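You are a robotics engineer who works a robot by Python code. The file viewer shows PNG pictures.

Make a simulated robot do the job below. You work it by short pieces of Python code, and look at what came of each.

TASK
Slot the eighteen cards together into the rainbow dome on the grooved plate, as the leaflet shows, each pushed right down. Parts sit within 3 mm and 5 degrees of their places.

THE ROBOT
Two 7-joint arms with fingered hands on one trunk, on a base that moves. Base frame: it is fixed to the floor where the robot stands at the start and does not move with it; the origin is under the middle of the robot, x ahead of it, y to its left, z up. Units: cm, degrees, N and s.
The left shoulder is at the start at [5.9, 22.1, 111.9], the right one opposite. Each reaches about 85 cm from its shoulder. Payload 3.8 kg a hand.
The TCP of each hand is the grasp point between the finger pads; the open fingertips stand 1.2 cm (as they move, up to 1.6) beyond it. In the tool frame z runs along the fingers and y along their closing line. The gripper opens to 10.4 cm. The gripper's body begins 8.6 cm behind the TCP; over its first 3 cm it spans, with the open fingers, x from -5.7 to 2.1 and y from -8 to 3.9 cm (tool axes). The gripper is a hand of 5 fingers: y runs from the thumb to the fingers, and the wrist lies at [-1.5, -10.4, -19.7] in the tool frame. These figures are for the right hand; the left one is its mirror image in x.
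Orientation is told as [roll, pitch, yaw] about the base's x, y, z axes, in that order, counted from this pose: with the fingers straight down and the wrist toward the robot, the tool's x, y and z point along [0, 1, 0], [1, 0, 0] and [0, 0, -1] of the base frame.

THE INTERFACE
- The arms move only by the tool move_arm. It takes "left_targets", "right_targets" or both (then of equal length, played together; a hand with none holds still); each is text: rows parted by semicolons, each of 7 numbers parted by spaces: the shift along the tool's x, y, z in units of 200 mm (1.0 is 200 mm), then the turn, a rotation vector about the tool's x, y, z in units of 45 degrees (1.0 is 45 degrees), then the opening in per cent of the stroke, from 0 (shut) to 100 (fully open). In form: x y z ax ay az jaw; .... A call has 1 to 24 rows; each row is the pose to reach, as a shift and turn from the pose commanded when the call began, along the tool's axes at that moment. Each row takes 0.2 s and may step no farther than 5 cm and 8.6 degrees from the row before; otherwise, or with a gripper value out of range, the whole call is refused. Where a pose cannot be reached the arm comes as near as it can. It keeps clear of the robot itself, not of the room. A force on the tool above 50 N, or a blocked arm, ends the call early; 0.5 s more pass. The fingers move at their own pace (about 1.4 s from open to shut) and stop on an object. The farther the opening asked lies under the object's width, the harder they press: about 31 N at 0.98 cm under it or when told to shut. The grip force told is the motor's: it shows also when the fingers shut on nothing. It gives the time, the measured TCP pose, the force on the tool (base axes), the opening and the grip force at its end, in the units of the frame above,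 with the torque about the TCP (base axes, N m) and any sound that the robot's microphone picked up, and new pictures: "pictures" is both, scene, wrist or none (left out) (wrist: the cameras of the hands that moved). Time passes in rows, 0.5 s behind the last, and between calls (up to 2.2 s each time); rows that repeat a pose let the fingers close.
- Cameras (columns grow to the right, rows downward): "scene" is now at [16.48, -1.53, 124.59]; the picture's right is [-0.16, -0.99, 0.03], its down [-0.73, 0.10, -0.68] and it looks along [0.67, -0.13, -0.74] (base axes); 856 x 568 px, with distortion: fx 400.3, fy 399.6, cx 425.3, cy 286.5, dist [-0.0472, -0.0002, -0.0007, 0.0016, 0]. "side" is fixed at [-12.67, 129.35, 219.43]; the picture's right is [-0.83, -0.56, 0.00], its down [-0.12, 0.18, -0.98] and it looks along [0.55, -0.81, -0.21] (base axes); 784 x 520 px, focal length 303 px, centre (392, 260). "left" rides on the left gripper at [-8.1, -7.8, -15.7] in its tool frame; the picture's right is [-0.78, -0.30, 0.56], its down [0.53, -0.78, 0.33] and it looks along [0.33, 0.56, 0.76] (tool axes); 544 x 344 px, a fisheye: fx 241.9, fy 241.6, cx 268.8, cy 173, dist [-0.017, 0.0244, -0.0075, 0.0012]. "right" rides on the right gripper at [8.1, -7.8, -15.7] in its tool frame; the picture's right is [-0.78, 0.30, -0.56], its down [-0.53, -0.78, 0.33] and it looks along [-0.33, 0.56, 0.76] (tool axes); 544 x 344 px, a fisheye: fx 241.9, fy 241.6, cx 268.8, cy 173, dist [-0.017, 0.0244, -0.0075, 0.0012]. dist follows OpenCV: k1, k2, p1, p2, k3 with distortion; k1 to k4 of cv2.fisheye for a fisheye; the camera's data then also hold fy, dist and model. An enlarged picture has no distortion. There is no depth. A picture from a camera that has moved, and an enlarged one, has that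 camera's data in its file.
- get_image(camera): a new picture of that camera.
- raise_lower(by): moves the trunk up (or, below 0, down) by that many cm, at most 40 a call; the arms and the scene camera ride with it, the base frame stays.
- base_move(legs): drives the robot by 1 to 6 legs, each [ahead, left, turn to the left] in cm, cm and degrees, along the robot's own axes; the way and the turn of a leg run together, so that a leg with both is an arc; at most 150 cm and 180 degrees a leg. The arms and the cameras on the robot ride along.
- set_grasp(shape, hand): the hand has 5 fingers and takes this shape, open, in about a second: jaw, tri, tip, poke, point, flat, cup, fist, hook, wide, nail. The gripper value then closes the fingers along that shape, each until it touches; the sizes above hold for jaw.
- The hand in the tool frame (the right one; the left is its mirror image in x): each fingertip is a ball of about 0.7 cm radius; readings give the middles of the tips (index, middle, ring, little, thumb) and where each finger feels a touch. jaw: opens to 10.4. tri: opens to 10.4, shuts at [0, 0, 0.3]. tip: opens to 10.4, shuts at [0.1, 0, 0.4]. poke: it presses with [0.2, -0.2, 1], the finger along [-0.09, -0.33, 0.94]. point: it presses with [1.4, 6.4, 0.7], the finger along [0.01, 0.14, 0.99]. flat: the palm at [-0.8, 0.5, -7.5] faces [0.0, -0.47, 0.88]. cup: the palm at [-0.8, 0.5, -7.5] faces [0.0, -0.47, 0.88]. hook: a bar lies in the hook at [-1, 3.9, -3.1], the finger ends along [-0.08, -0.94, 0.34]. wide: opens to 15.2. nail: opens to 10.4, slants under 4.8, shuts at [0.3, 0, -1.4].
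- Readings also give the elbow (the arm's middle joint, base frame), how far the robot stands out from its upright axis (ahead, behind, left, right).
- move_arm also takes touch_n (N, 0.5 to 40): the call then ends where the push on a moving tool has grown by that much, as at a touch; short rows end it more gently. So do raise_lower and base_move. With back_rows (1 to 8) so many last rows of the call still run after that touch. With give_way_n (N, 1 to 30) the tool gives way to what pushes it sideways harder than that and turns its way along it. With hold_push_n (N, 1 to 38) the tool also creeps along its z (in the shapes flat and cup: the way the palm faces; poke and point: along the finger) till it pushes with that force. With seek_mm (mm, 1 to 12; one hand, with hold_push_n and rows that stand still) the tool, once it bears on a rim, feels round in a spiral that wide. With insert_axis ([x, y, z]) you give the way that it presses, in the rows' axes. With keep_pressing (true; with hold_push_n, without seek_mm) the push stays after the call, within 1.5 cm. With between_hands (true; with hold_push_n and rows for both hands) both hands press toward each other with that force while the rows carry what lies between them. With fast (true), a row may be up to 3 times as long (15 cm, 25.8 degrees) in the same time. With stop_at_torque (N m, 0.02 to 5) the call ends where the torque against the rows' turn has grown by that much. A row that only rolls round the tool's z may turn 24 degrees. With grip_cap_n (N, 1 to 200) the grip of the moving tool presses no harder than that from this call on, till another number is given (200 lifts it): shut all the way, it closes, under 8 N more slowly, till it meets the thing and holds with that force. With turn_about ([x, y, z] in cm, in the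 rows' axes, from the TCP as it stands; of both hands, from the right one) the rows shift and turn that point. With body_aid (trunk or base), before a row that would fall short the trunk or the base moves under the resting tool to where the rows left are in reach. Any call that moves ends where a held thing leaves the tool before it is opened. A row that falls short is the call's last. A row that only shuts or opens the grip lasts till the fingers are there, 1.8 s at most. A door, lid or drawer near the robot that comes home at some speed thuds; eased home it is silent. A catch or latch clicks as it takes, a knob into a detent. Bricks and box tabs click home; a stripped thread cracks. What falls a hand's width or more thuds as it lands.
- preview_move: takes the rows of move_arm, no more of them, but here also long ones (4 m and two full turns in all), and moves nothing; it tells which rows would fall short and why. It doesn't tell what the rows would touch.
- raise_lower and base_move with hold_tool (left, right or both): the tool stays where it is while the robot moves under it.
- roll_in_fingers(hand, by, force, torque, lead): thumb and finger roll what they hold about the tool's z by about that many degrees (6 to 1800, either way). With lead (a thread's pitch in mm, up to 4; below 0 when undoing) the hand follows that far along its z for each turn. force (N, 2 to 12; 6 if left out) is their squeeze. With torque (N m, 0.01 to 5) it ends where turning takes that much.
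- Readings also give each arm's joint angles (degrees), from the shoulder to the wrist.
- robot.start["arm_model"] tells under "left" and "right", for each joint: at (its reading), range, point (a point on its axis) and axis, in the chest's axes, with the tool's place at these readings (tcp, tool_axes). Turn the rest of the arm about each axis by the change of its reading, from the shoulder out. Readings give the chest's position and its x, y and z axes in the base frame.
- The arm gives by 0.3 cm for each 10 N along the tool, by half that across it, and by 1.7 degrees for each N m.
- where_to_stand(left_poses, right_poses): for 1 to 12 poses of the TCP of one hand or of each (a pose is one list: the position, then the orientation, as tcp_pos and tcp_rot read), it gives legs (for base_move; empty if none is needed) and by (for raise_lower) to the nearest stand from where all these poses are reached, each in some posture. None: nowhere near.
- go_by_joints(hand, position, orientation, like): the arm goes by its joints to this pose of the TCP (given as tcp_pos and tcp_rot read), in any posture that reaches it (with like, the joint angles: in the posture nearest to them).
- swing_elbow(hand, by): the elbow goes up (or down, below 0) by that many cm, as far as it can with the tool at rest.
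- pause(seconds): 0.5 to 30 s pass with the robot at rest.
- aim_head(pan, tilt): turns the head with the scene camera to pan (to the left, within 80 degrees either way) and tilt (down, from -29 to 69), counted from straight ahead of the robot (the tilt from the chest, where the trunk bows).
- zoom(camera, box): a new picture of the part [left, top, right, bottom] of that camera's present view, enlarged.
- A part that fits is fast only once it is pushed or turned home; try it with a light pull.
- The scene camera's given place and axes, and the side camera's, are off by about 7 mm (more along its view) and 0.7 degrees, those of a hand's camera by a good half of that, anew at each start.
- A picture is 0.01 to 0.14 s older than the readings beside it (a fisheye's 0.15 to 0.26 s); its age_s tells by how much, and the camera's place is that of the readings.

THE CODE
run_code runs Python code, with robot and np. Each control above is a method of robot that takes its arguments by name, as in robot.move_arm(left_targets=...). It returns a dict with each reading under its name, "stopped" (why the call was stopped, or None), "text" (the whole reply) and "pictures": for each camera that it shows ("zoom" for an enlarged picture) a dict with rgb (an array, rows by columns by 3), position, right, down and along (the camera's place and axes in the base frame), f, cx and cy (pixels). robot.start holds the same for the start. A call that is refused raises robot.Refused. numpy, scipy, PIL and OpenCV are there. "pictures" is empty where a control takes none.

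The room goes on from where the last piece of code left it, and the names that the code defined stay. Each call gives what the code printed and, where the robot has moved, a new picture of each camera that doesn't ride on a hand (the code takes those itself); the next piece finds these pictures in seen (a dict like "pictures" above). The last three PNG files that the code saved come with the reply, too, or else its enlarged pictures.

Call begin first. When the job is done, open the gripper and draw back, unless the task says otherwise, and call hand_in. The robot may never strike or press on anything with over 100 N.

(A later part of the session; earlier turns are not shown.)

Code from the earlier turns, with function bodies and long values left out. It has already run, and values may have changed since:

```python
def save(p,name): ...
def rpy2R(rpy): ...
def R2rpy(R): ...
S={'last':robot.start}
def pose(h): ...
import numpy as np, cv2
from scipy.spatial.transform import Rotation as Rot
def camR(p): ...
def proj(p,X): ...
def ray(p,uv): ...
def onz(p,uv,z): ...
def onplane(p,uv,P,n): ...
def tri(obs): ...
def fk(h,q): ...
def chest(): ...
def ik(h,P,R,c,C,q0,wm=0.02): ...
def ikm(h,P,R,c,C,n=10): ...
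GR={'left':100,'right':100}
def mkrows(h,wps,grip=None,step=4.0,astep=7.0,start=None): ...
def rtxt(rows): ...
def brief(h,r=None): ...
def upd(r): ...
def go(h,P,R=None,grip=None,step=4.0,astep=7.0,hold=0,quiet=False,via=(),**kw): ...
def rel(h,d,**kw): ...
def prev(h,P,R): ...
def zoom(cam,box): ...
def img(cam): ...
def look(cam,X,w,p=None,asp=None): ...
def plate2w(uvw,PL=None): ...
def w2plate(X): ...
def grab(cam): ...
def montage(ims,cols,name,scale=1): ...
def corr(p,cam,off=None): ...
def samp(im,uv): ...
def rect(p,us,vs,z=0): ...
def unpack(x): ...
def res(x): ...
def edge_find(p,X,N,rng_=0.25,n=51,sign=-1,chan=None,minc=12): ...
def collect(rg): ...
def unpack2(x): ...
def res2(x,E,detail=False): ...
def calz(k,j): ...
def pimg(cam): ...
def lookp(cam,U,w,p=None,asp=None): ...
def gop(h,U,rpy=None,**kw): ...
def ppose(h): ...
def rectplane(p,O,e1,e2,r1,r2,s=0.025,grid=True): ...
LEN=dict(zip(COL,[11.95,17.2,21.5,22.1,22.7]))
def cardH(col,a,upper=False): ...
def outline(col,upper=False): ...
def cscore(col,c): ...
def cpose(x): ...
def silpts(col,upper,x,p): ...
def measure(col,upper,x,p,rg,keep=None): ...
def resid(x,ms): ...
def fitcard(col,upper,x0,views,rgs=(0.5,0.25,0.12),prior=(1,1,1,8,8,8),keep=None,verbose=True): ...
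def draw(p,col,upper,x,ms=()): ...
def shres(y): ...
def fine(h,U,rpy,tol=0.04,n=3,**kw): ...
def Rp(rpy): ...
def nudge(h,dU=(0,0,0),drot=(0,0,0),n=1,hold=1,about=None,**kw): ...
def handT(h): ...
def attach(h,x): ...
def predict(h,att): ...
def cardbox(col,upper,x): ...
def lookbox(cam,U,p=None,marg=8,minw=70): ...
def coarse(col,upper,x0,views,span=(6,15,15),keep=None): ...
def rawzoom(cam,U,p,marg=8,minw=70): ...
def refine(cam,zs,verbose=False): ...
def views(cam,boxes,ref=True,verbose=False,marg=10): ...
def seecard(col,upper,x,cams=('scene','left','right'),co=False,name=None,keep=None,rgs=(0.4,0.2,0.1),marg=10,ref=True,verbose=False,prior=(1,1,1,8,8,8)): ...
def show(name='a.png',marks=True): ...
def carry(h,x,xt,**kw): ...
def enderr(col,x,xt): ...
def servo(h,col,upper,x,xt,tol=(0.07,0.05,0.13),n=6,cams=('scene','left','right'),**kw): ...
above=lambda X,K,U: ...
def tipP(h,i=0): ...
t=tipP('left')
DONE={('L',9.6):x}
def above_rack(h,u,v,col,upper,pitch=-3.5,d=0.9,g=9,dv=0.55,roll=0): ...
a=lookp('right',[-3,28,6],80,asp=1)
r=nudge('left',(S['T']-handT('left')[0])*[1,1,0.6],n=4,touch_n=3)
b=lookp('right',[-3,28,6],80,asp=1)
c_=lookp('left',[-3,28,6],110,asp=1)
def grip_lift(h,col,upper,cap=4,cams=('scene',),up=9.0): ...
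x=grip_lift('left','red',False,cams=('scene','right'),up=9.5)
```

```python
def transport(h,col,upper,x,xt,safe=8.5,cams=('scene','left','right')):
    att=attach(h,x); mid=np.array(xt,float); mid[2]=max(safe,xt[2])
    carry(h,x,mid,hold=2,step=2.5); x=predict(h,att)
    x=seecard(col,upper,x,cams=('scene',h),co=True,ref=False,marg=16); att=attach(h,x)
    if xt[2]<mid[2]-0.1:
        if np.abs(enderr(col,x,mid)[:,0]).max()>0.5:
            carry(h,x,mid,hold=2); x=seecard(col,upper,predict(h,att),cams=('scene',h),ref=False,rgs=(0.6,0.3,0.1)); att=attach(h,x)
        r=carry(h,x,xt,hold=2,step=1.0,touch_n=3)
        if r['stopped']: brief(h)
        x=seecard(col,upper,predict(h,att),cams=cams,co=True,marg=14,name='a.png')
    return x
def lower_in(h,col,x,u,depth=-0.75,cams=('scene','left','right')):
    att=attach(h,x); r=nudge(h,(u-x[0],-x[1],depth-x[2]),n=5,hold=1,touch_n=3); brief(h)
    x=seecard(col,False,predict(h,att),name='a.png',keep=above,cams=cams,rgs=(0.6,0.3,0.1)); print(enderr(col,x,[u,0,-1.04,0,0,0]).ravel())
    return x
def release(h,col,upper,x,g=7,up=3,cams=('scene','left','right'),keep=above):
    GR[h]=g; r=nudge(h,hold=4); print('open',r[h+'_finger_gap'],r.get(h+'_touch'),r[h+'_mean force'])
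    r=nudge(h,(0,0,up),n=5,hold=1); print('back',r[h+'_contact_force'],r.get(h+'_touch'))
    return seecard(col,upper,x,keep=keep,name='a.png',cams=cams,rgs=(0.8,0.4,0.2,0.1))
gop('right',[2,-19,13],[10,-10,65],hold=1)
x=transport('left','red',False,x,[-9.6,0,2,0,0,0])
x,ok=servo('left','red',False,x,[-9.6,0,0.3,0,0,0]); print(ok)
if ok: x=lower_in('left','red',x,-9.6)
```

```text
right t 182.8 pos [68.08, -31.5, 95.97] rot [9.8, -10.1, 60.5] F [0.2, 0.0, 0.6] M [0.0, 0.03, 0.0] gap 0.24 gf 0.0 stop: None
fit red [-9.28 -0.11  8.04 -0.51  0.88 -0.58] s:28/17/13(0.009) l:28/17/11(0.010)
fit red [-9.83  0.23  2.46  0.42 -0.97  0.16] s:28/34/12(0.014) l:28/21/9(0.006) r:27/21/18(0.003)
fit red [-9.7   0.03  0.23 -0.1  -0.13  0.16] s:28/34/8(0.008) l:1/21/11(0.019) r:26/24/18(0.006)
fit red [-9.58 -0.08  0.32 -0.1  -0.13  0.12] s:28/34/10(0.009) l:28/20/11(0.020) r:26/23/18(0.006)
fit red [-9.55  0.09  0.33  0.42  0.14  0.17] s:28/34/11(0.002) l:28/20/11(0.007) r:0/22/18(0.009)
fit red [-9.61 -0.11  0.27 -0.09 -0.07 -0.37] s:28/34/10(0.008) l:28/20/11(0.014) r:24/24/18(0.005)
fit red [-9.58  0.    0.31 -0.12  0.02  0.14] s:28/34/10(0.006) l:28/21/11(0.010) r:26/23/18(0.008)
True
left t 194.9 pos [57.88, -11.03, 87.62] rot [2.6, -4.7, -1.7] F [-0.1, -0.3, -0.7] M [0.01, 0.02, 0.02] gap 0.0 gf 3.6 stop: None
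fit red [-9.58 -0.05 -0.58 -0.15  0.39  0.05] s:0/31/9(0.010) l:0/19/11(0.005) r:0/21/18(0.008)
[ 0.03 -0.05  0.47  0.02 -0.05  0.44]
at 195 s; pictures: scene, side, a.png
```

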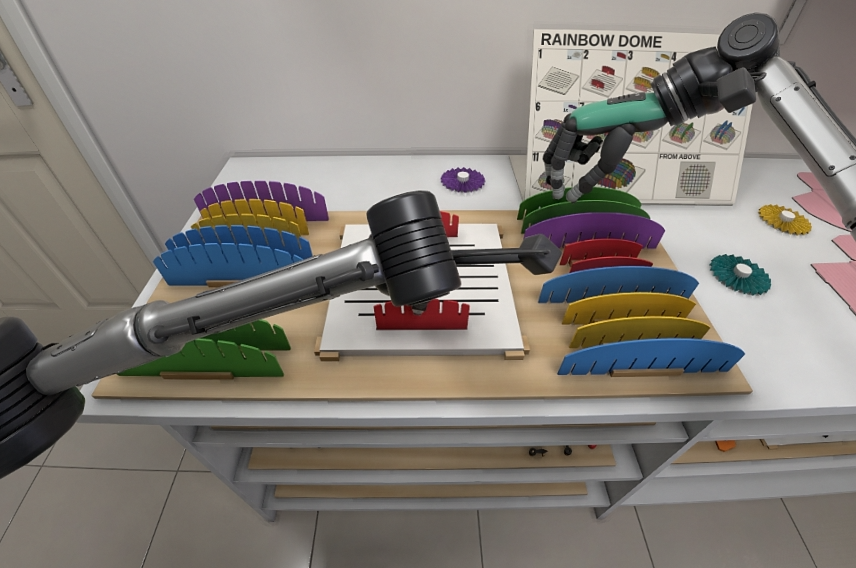

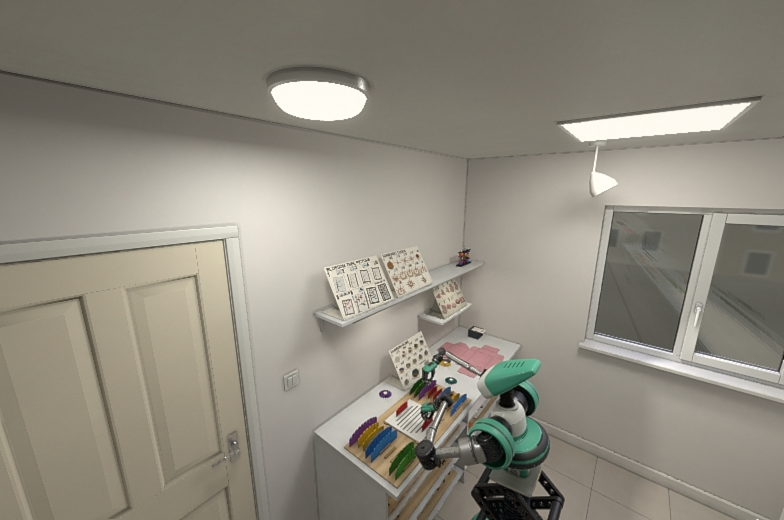

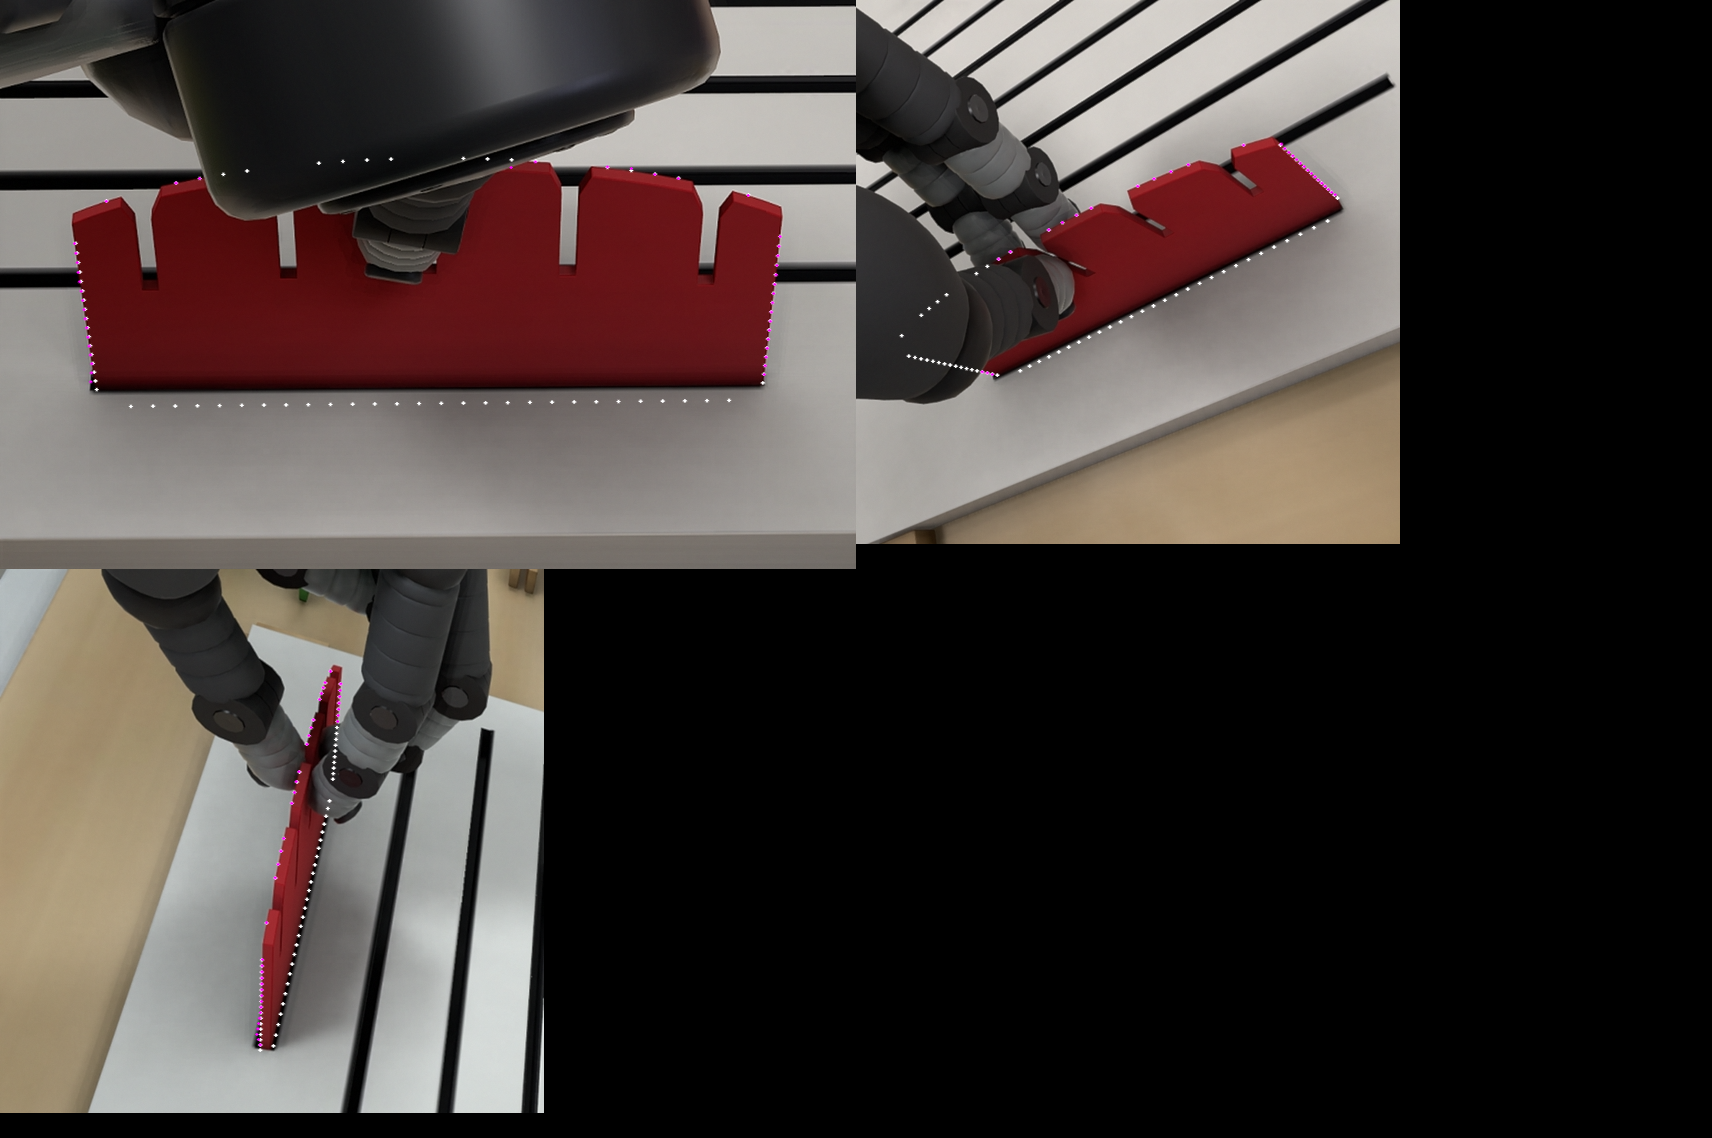

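```python
r=nudge('left',(0,0,-0.7),n=4,hold=1,touch_n=3); brief('left')
x=release('left','red',False,[-9.6,0,-1.04,0,0,0]); DONE['L',-9.6]=x
def servo(h,col,upper,x,xt,tol=(0.07,0.06,0.15),n=7,cams=('scene','left','right'),**kw):
    xt=np.array(xt,float)
    for i in range(n):
        att=attach(h,x); small=np.abs(enderr(col,x,xt)[:,:2]).max()<0.2
        r=carry(h,x,x+(xt-x)*(0.65 if small else 1),hold=2,step=1.0,astep=3,touch_n=4)
        if r['stopped']: brief(h)
        x=seecard(col,upper,predict(h,att),cams=cams,rgs=(0.5,0.2,0.1),**kw); e=enderr(col,x,xt)
        if (np.abs(e)<np.array(tol)).all() and abs(Rot.from_matrix(cpose(xt)[1].T@cpose(x)[1]).as_euler('xyz',degrees=True)[1])<1.2: return x,True
    return x,False
if abs(x[2]+1.04)<0.1:
    above_rack('left',8.0,27.95,'yellow',False,pitch=-4,d=0.9)
    x=grip_lift('left','yellow',False,up=9.7); print(ppose('left'))
```

```text
left t 196.4 pos [57.77, -10.94, 87.28] rot [2.6, -4.7, -1.7] F [0.0, -0.6, 0.5] M [0.02, 0.01, 0.0] gap 0.0 gf 4.1 stop: stopped in row 5 (left hand): the force on the tool changed by as much as was asked; the commanded pose now lies on the row's line, as far along as the tool got
open 0.57 None [-0.23, 0.05, 0.4]
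back [-0.8, 0.9, -0.1] None
fit red [-9.6   0.02 -1.01 -0.01  0.32  0.03] s:0/27/16(0.008) l:0/20/10(0.004) r:0/16/17(0.004)
left at [ 8.22 28.54  7.84] [ 0.2  -3.9   0.32] 1.08
down (array([ 7.82, 28.69,  5.67]), array([ 0.1 , -3.9 ,  0.42])) None None
grip 3.8 0.03 [[-0.86, -0.11, 0.36], [0.8, 0.03, 0.3], None, None, [-0.01, -0.27, 0.26]] [1.48, -0.16, 0.36]
lift [-0.3, 0.3, 0.0] None None
up None None
fit yellow [ 8.58 28.06  7.23 -0.56 -7.79 -0.11] s:1/0/0(0.001) l:14/18/6(0.001) l:7/0/4(0.003)
(array([ 7.72, 28.5 , 15.39]), array([ 0.2 , -4.  ,  0.32]))
at 214 s; pictures: scene, side, a.png
```

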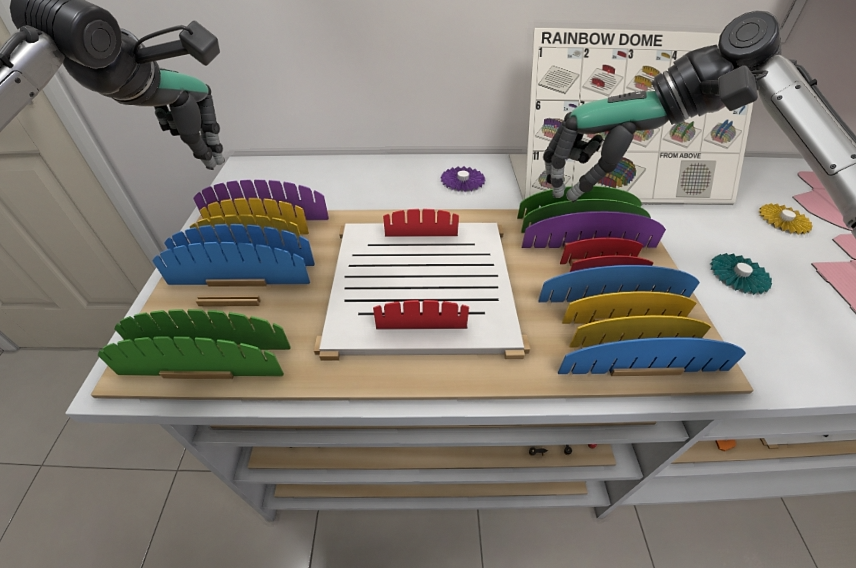

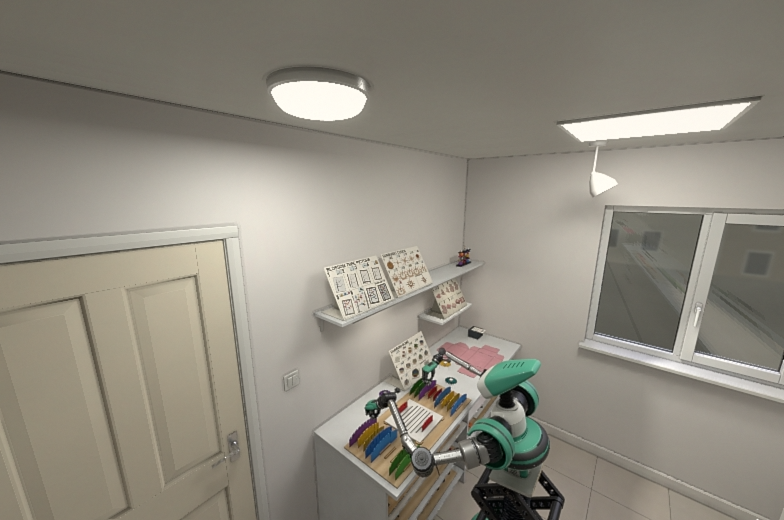

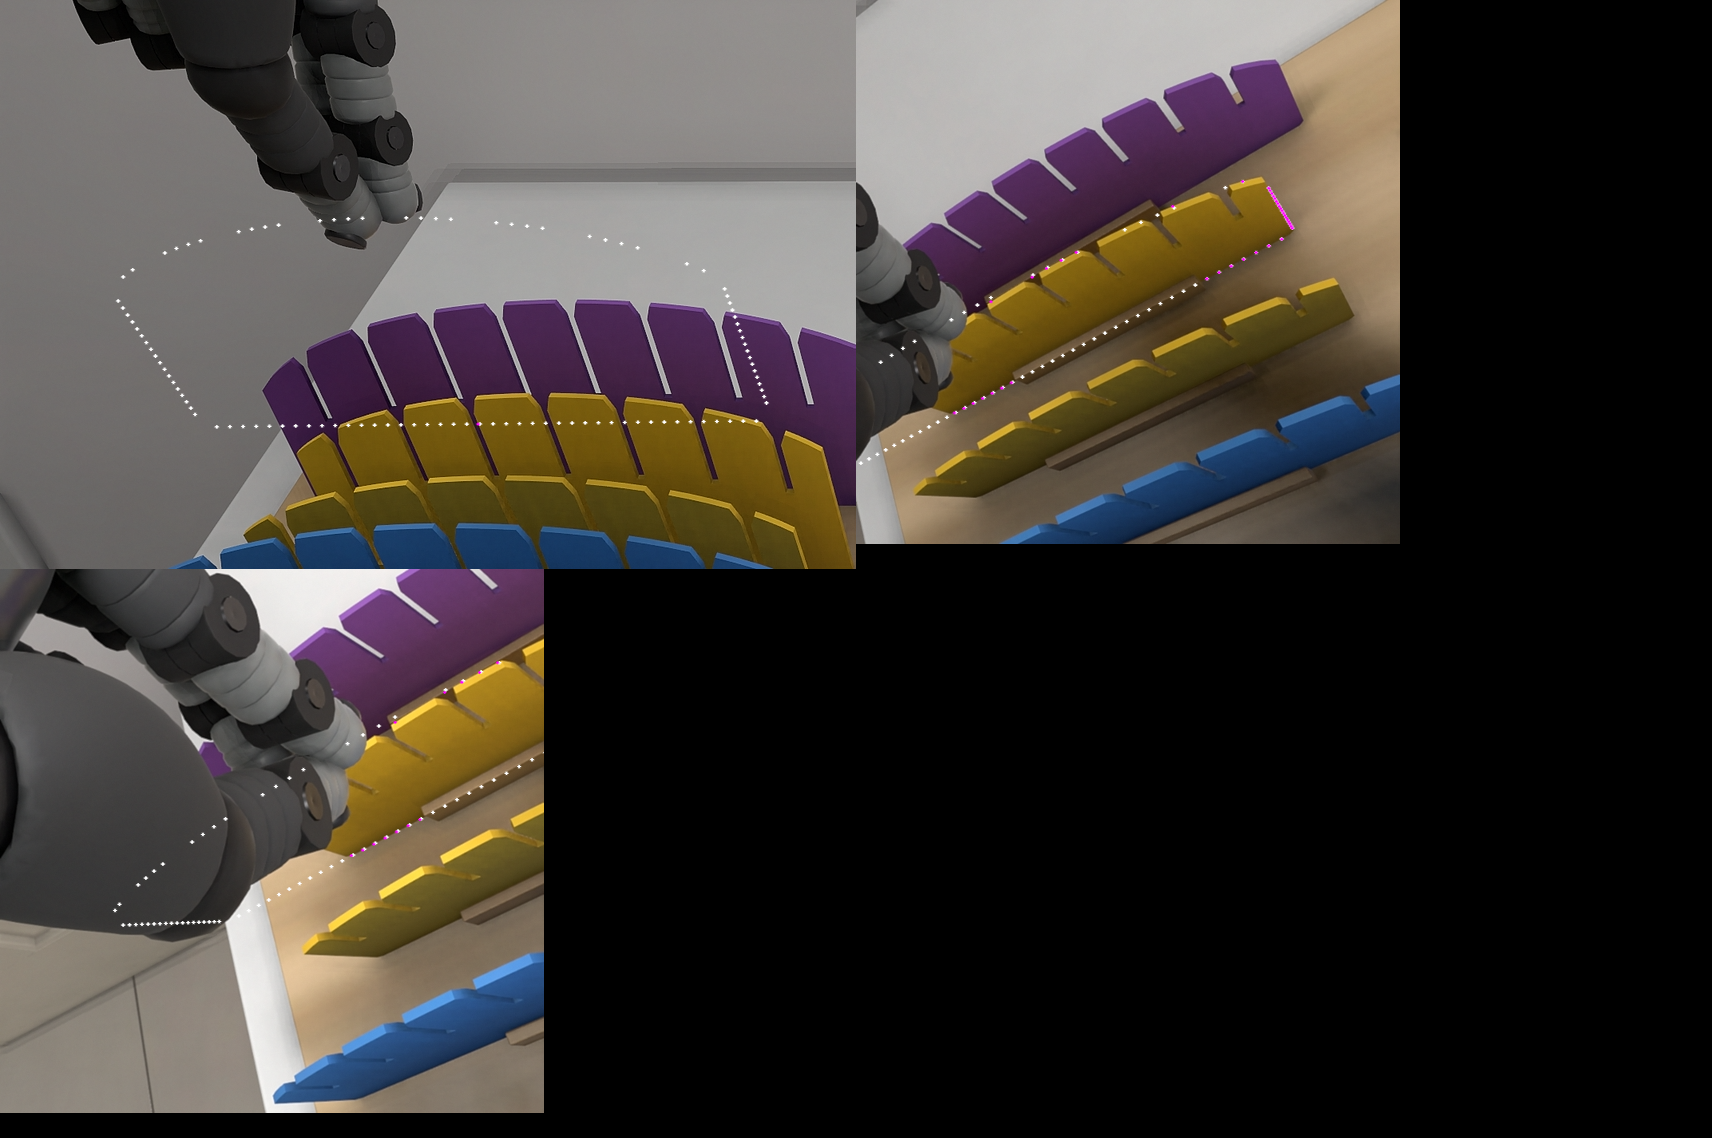

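```python
def settle(h,U,rpy,tol=(0.07,0.15,0.1),n=5,**kw):
    U=np.array(U,float); rpy=np.array(rpy,float)
    for i in range(n):
        P,a=ppose(h)
        if (np.abs(P-U)<tol).all() and np.abs(a-rpy).max()<0.6: break
        r=gop(h,P+(U-P)*0.75,a+(rpy-a)*0.7,hold=3,quiet=True,step=0.6,**kw)
        if r['stopped']: break
    P,a=ppose(h); print(h,'at',P,a,'err',P-U,'n',i,S['last'][h+'_finger_gap']); return P,a
def above_rack(h,u,v,col,upper,pitch=-4,d=1.0,g=9,dv=0.55,roll=0):
    base=-1.4 if upper else -1.28; top=base+float(cardH(col,0,upper))
    R=rpy2R([roll,pitch,0]); tip=np.array([u,v+dv,top-d]); T=tip-R@np.array([0,0.02,0.33])
    P=handT(h)[0]
    if P[2]<12.5: nudge(h,(0,0,13-P[2]),n=int(np.ceil((13-P[2])/2.5)),hold=0)
    if S['last'][h+'_shape']!='tri': upd(robot.set_grasp(shape='tri',hand=h))
    gop(h,[T[0],T[1],13],[roll,pitch,0],grip=g,hold=4,quiet=True,step=3)
    for i in range(4):
        if abs(S['last'][h+'_finger_gap']-g*0.1)>0.4: nudge(h,hold=2)
    gop(h,T+[0,0,d+1.3],[roll,pitch,0],step=1.5,hold=4,quiet=True,touch_n=5)
    settle(h,T+[0,0,d+1.3],[roll,pitch,0],tol=(0.09,0.2,0.3))
    S['T']=T; S['rpy']=[roll,pitch,0]; S['xr']=np.array([u,v,base,0,0,0]); return T
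def grip_lift(h,col,upper,cap=8,cap2=4,cams=('scene',),up=9.7):
    r=nudge(h,(S['T']-handT(h)[0])*[0.5,0.5,1],n=5,hold=3,touch_n=3); print('down',ppose(h),r['stopped'],r.get(h+'_touch'))
    if r['stopped']: return None
    settle(h,S['T'],S['rpy'],tol=(0.08,0.25,0.12),touch_n=3)
    GR[h]=0; r=nudge(h,hold=4,grip_cap_n=cap)
    for i in range(4):
        t=r.get(h+'_touch')
        if t and t[4] and t[0] and t[1] and r[h+'_grasp_force']>cap*0.6: break
        r=nudge(h,hold=3)
    print('grip',r[h+'_grasp_force'],r[h+'_finger_gap'],r.get(h+'_touch'),r[h+'_mean force'])
    att=attach(h,S['xr'])
    r=nudge(h,(0,0,1.4),n=6,hold=1); print('lift',r[h+'_contact_force'],r.get(h+'_touch'),r['stopped'])
    if r['stopped'] or not r.get(h+'_touch'): return None
    r=nudge(h,(0,0,up-1.4),n=6,hold=3,grip_cap_n=cap2); print('up',r.get(h+'_touch'),r['stopped'])
    x=predict(h,att)
    O,M=cpose(x); H=float(cardH(col,0,upper))-0.9; G=O+M@[0,0,H]; M2=Rot.from_euler('y',(S['rpy'][1]+4)*0.8,degrees=True).as_matrix()@M
    x=np.r_[G-M2@[0,0,H],Rot.from_matrix(M2).as_euler('xyz',degrees=True)]
    x=seecard(col,upper,x,cams=tuple(cams)+(h,),co=True,ref=False,marg=18,name='a.png')
    O,M=cpose(x); print('grip depth',float(cardH(col,0,upper))-((tipP(h,4)-O)@M)[2],'thumb at',((tipP(h,4)-O)@M)[1])
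    return x
print(S['last']['left_joint angles'])
xr=seecard('yellow',False,[8,27.95,-1.28,0,0,0],cams=('left','scene'),ref=False,prior=(1,1,.2,.5,2,1))
above_rack('left',8.0,27.95,'yellow',False,pitch=-4,d=1.05)
x=grip_lift('left','yellow',False); print(ppose('left'))
```

```text
[79.0, 46.2, -49.9, 82.6, 52.8, -74.8, 26.5]
fit yellow [ 8.13 27.79 -1.33 -0.01 -3.71  0.03] l:15/36/21(0.002) s:0/0/4(0.028)
left at [ 8.02 28.53  7.78] [ 0.1  -3.9  -0.18] err [0.06 0.03 0.16] n 1 1.04
down (array([ 7.96, 28.64,  5.4 ]), array([ 0.2 , -3.9 , -0.18])) None None
left at [ 7.93 28.65  5.29] [ 0.2  -3.9   0.32] err [-0.02  0.15  0.02] n 2 1.04
grip 8.0 0.01 [[-0.97, 0.07, 0.44], [0.9, 0.17, 0.31], None, None, [0.04, -0.07, 0.32]] [-0.01, -0.04, 0.27]
lift [-0.6, -0.3, 0.2] [[-0.76, -0.02, 0.4], [1.05, 0.12, 0.27], None, None, [-0.05, -0.19, 0.28]] None
up [[-0.83, 0.04, 0.43], [0.95, 0.21, 0.36], None, None, [0.01, -0.13, 0.39]] None
fit yellow [ 7.93 28.21  8.32 -0.67 -0.29 -2.93] s:21/36/24(0.004) l:40/18/17(0.004) l:26/0/11(0.003)
grip depth 1.0103862042717262 thumb at 0.6867579683223932
(array([ 7.98, 28.9 , 14.88]), array([ 0.2 , -3.9 ,  0.32]))
at 228 s; pictures: scene, side, a.png
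```

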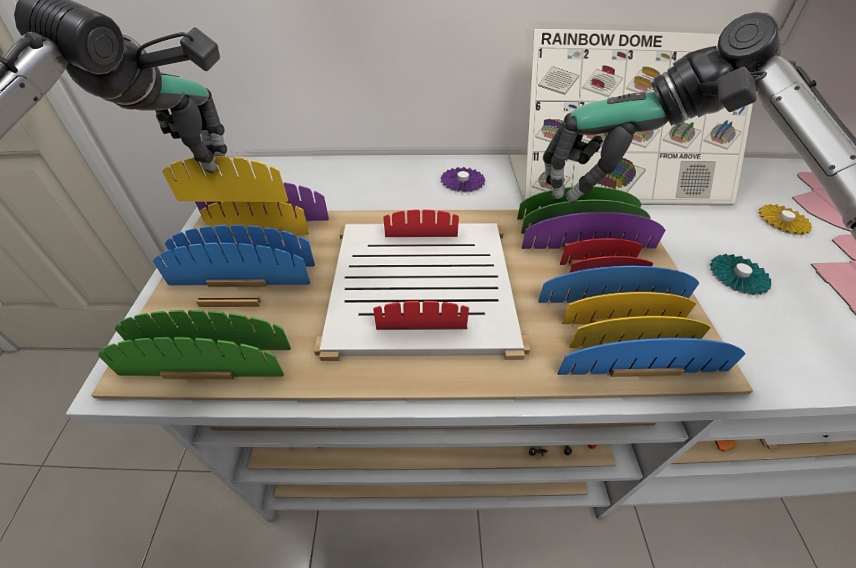

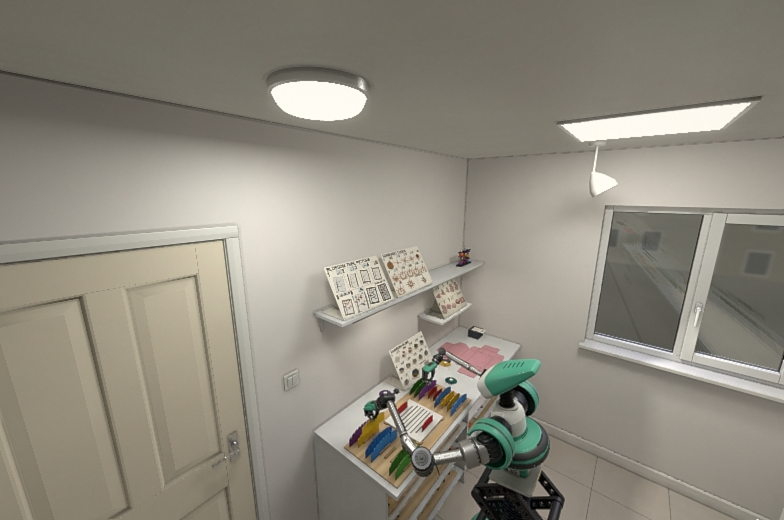

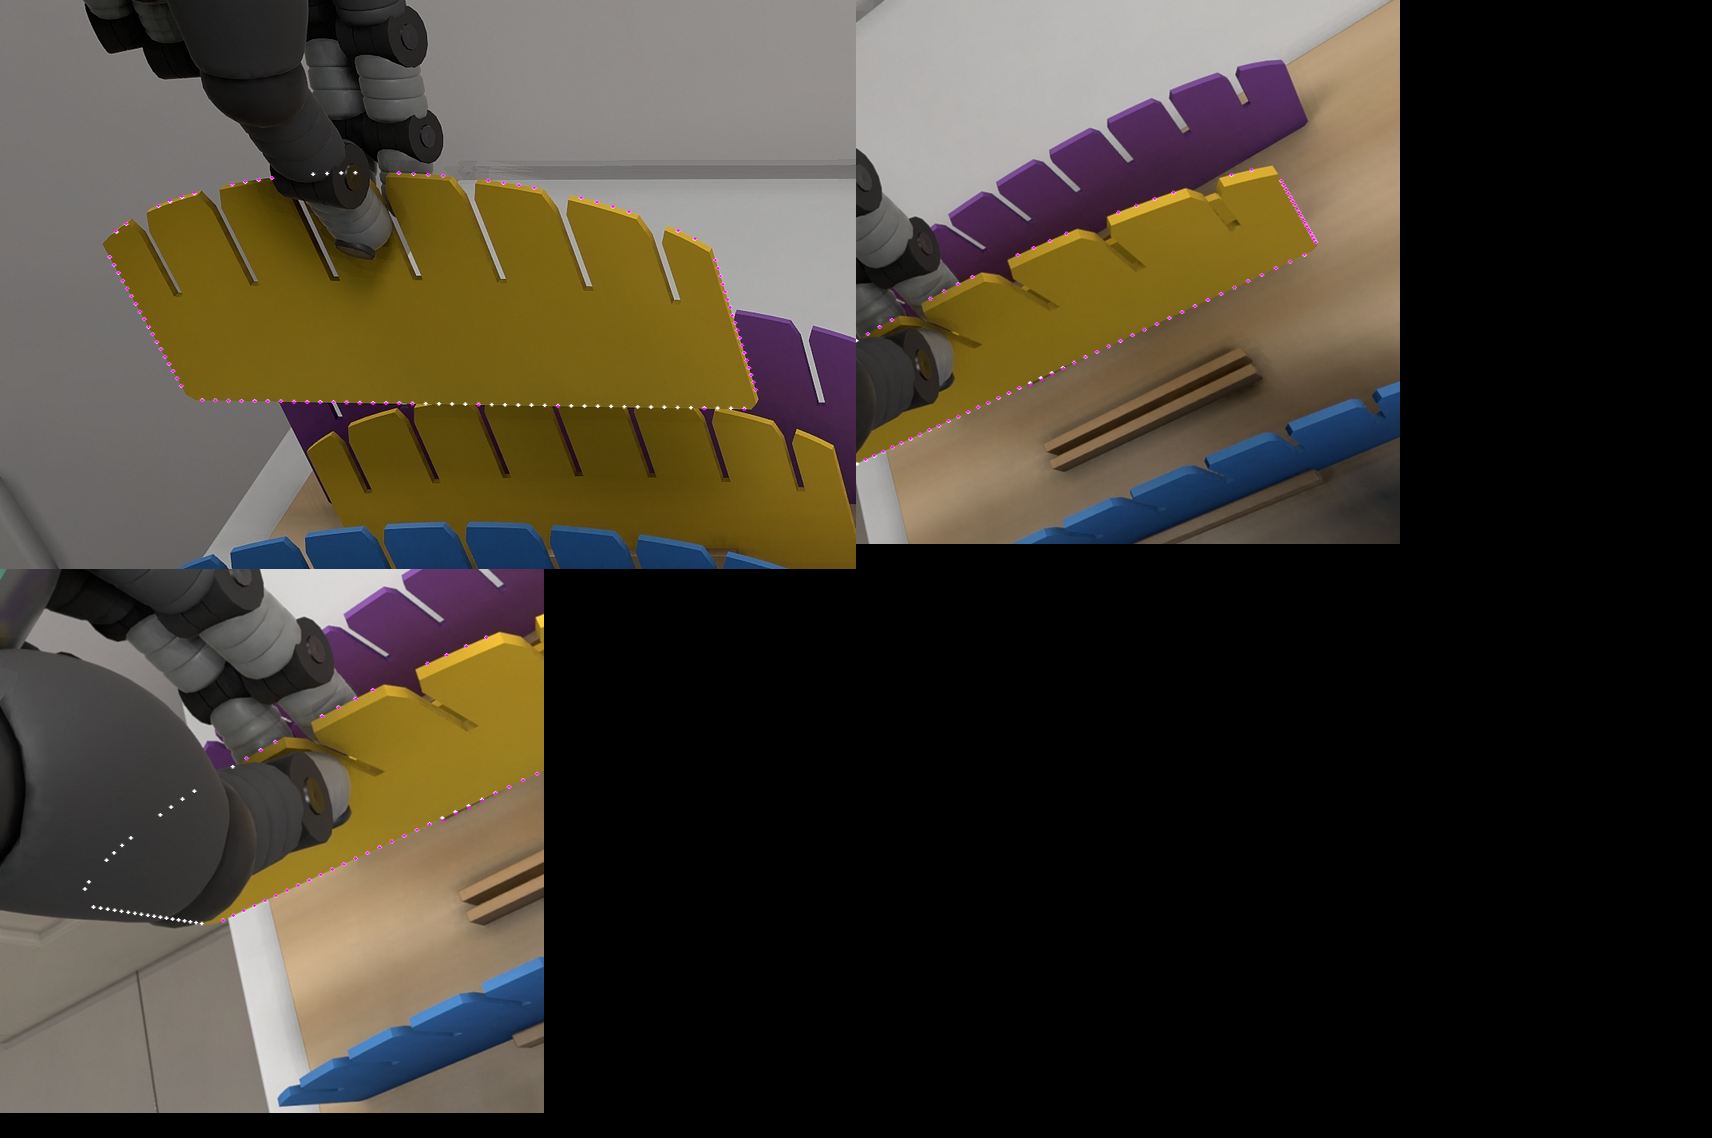

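```python
def place_lower(col,x,u,push=True):
    x=transport('left',col,False,x,[u,0,2,0,0,0])
    x,ok=servo('left',col,False,x,[u,0,0.3,0,0,0]); print('aligned',ok)
    if not ok: return x,False
    x=lower_in('left',col,x,u); e=enderr(col,x,[u,0,-1.04,0,0,0])
    return x, bool((np.abs(e[:,0])<0.1).all() and e[:,2].max()<0.85)
def finish_lower(col,x,u,g=7,push=True):
    if push:
        r=nudge('left',(0,0,-1.1-x[2]),n=4,hold=1,touch_n=3); brief('left')
    x=release('left',col,False,[u,0,-1.04,0,0,0],g=g); DONE['L',u]=x; print(enderr(col,x,[u,0,-1.04,0,0,0]).ravel())
    return x, bool(np.abs(enderr(col,x,[u,0,-1.04,0,0,0])).max()<0.15)
gop('right',[7,-20,13],[10,-10,65],hold=1)
x,ok=place_lower('yellow',x,7.2); print(ok)
if ok: x,ok=finish_lower('yellow',x,7.2); print(ok)
```

```text
right t 229.2 pos [72.74, -32.77, 95.45] rot [9.8, -10.1, 60.4] F [0.9, -0.2, 1.1] M [0.04, 0.0, 0.0] gap 0.24 gf 0.1 stop: None
fit yellow [ 6.94 -0.03  8.83 -0.1  -0.05 -0.42] s:42/36/26(0.007) l:40/0/16(0.008) l:25/0/10(0.006)
fit yellow [ 7.48 -0.17  1.79 -0.47 -0.24  1.21] s:41/36/26(0.015) l:39/18/16(0.010) l:26/0/11(0.007) r:42/18/21(0.015)
fit yellow [7.02 0.01 0.36 0.56 0.48 0.78] s:42/36/26(0.004) l:38/18/16(0.009) l:24/0/11(0.011) r:27/18/23(0.010)
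fit yellow [ 7.24  0.05  0.28 -0.17 -0.36  0.16] s:42/36/25(0.015) l:37/18/14(0.006) l:25/2/11(0.008) r:42/20/25(0.009)
aligned True
left t 239.3 pos [74.67, -12.46, 89.09] rot [0.6, -4.0, -3.0] F [-0.4, 0.9, -0.9] M [0.0, 0.04, -0.04] gap 0.01 gf 4.0 stop: stopped in row 5 (left hand): the force on the tool changed by as much as was asked; the commanded pose now lies on the row's line, as far along as the tool got
fit yellow [ 7.31 -0.11  0.04 -0.43 -0.52  0.68] s:0/36/26(0.005) l:0/18/15(0.050) l:0/2/11(0.009) r:0/19/23(0.012)
[ 0.21 -0.11  1.14  0.   -0.11  1.01]
False
at 239 s; pictures: scene, side, a.png
```

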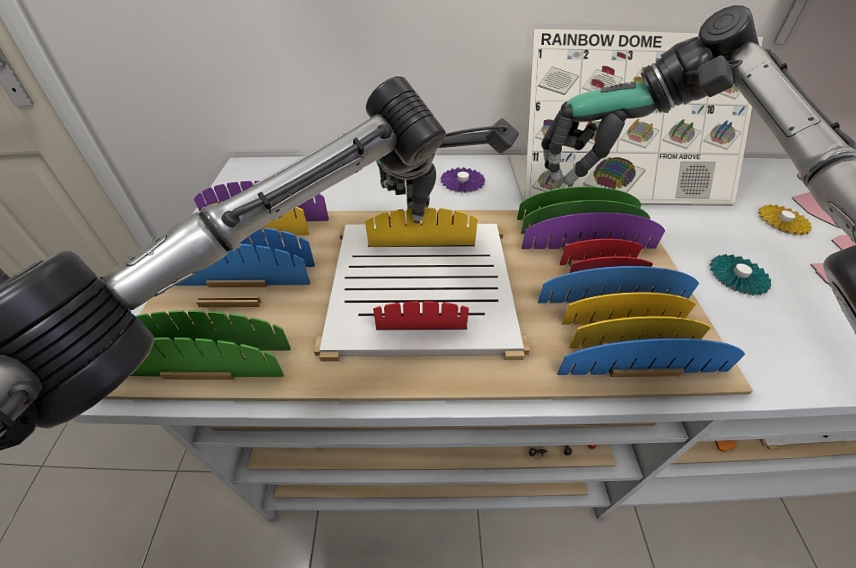

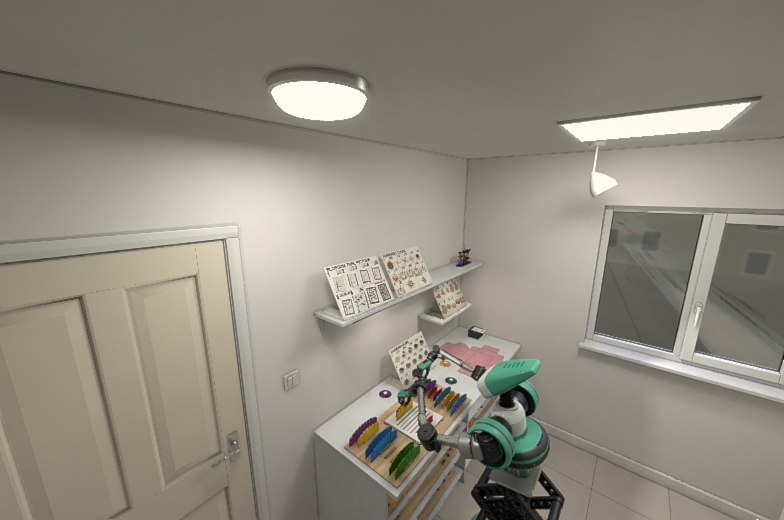

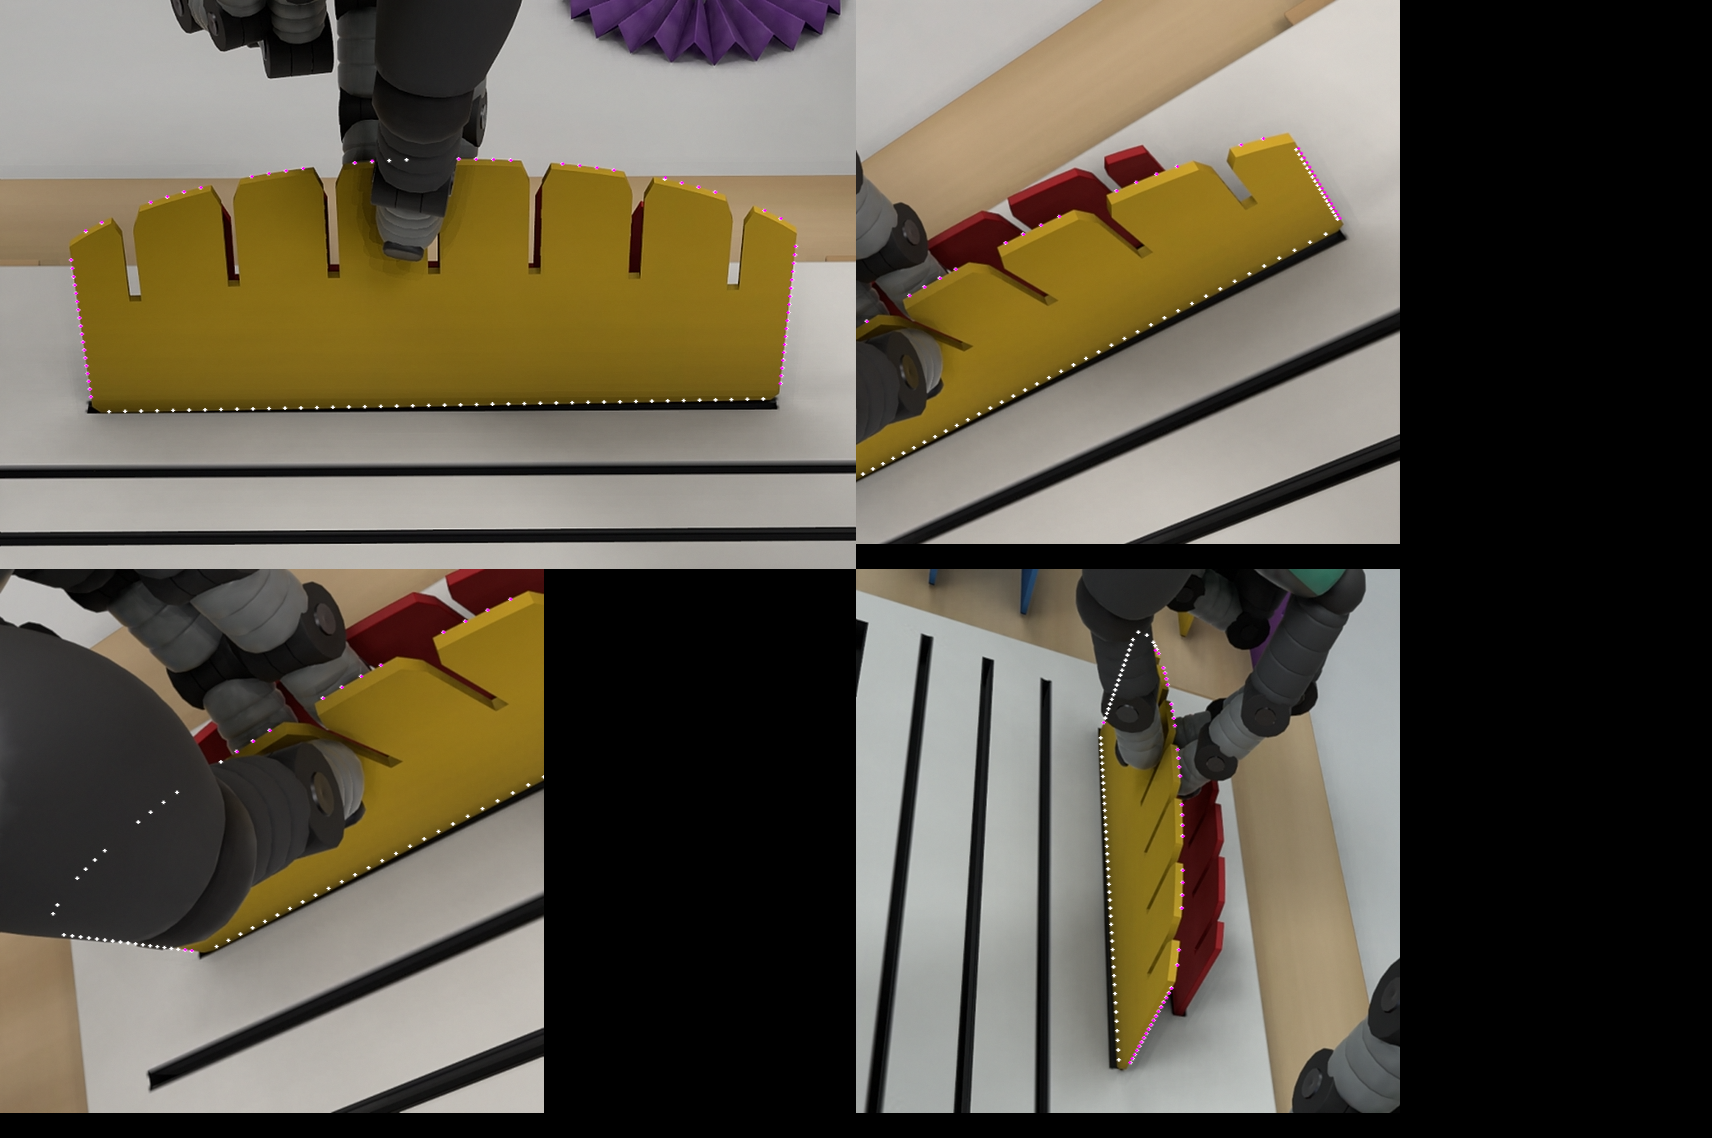

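```python
def ends(col,x):
    O,M=cpose(x); L=LEN[col]/2; return np.array([O+M@[0,-L,0],O+M@[0,L,0]])
keepL=lambda X,K,U:U[2]>0.12
def mv(h,col,upper,x,xt,gain=1.0,touch=3,keep=keepL,cams=('scene','left','right'),step=0.25,hold=2):
    xt=np.array(xt,float); g=np.array([gain,gain,1,1,gain,gain]); att=attach(h,x)
    r=carry(h,x,x+(xt-x)*g,hold=hold,step=step,astep=1.0,touch_n=touch)
    if r['stopped']: print('  touch stop',r[h+'_contact_force'])
    return seecard(col,upper,predict(h,att),cams=cams,rgs=(0.5,0.25,0.1),keep=keep)
def insert_lower(col,x,u,tries=4,cams=('scene','left','right')):
    rl=np.degrees(0.6/LEN[col]); kw=dict(cams=cams)
    for t in range(tries):
        xt=np.array([u,0.17,0.47,rl,0,0])
        for i in range(8):
            e=ends(col,x)
            if abs(e[0,0]-u)<0.07 and abs(e[1,0]-u)<0.2 and 0.07<x[1]<0.3 and 0.03<e[0,2]<0.35 and e[1,2]-e[0,2]>0.35 and abs(x[4])<1.5: break
            x=mv('left',col,False,x,xt,gain=0.7 if np.abs(e[:,0]-u).max()<0.2 else 1,step=0.6,**kw)
        else: print('no alignment'); return x,False
        xt=x.copy(); xt[0]+=0.5*(u-e[0,0]); xt[2]-=e[0,2]+0.5
        x=mv('left',col,False,x,xt,step=0.15,**kw); e=ends(col,x); print(' corner',e.ravel()-[u,0,0,u,0,0])
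        if e[0,2]<-0.22 and abs(e[0,0]-u)<0.1: break
    else: return x,False
    for i in range(4):
        if -0.1<x[1]<0.045 and abs(ends(col,x)[1,0]-u)<0.12: break
        x=mv('left',col,False,x,[u,-0.02,min(x[2],-0.2),rl,0,0],gain=0.8,**kw)
    x=mv('left',col,False,x,[u,-0.01,-0.7,0,0,0],gain=0.5,step=0.12,**kw); e=ends(col,x); print(' level',e.ravel()-[u,0,0,u,0,0]); show()
    return x, bool(np.abs(e[:,0]-u).max()<0.1 and e[:,2].max()<-0.2)
x,ok=insert_lower('yellow',x,7.2); print(ok)
if ok: x,ok=finish_lower('yellow',x,7.2); print(ok)
```

```text
fit yellow [ 7.09  0.19  0.51  1.77  0.07 -0.14] s:42/36/24(0.011) l:38/18/15(0.017) l:24/2/11(0.006) r:13/18/21(0.047)
fit yellow [7.18 0.26 0.41 2.42 0.03 0.03] s:38/36/26(0.013) l:34/18/15(0.003) l:24/2/11(0.005) r:35/18/26(0.006)
fit yellow [ 7.21  0.17 -0.11  2.34 -0.12  0.08] s:7/35/25(0.012) l:2/17/14(0.007) l:7/2/11(0.022) r:1/16/26(0.005)
 corner [ 0.02 -8.43 -0.46 -0.01  8.76  0.25]
fit yellow [ 7.24 -0.03 -0.24  1.9  -0.22 -0.24] s:0/35/25(0.007) l:0/17/15(0.007) l:0/0/11(0.029) r:0/16/26(0.011)
  touch stop [0.0, -0.5, 1.0]
fit yellow [ 7.24  0.11 -0.51  2.78 -0.61 -0.06] s:0/33/25(0.013) l:0/14/15(0.004) l:0/0/11(0.007) r:0/15/26(0.007)
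 level [ 0.03 -8.48 -0.92  0.04  8.7  -0.09]
False
at 245 s; pictures: scene, side, a.png
```

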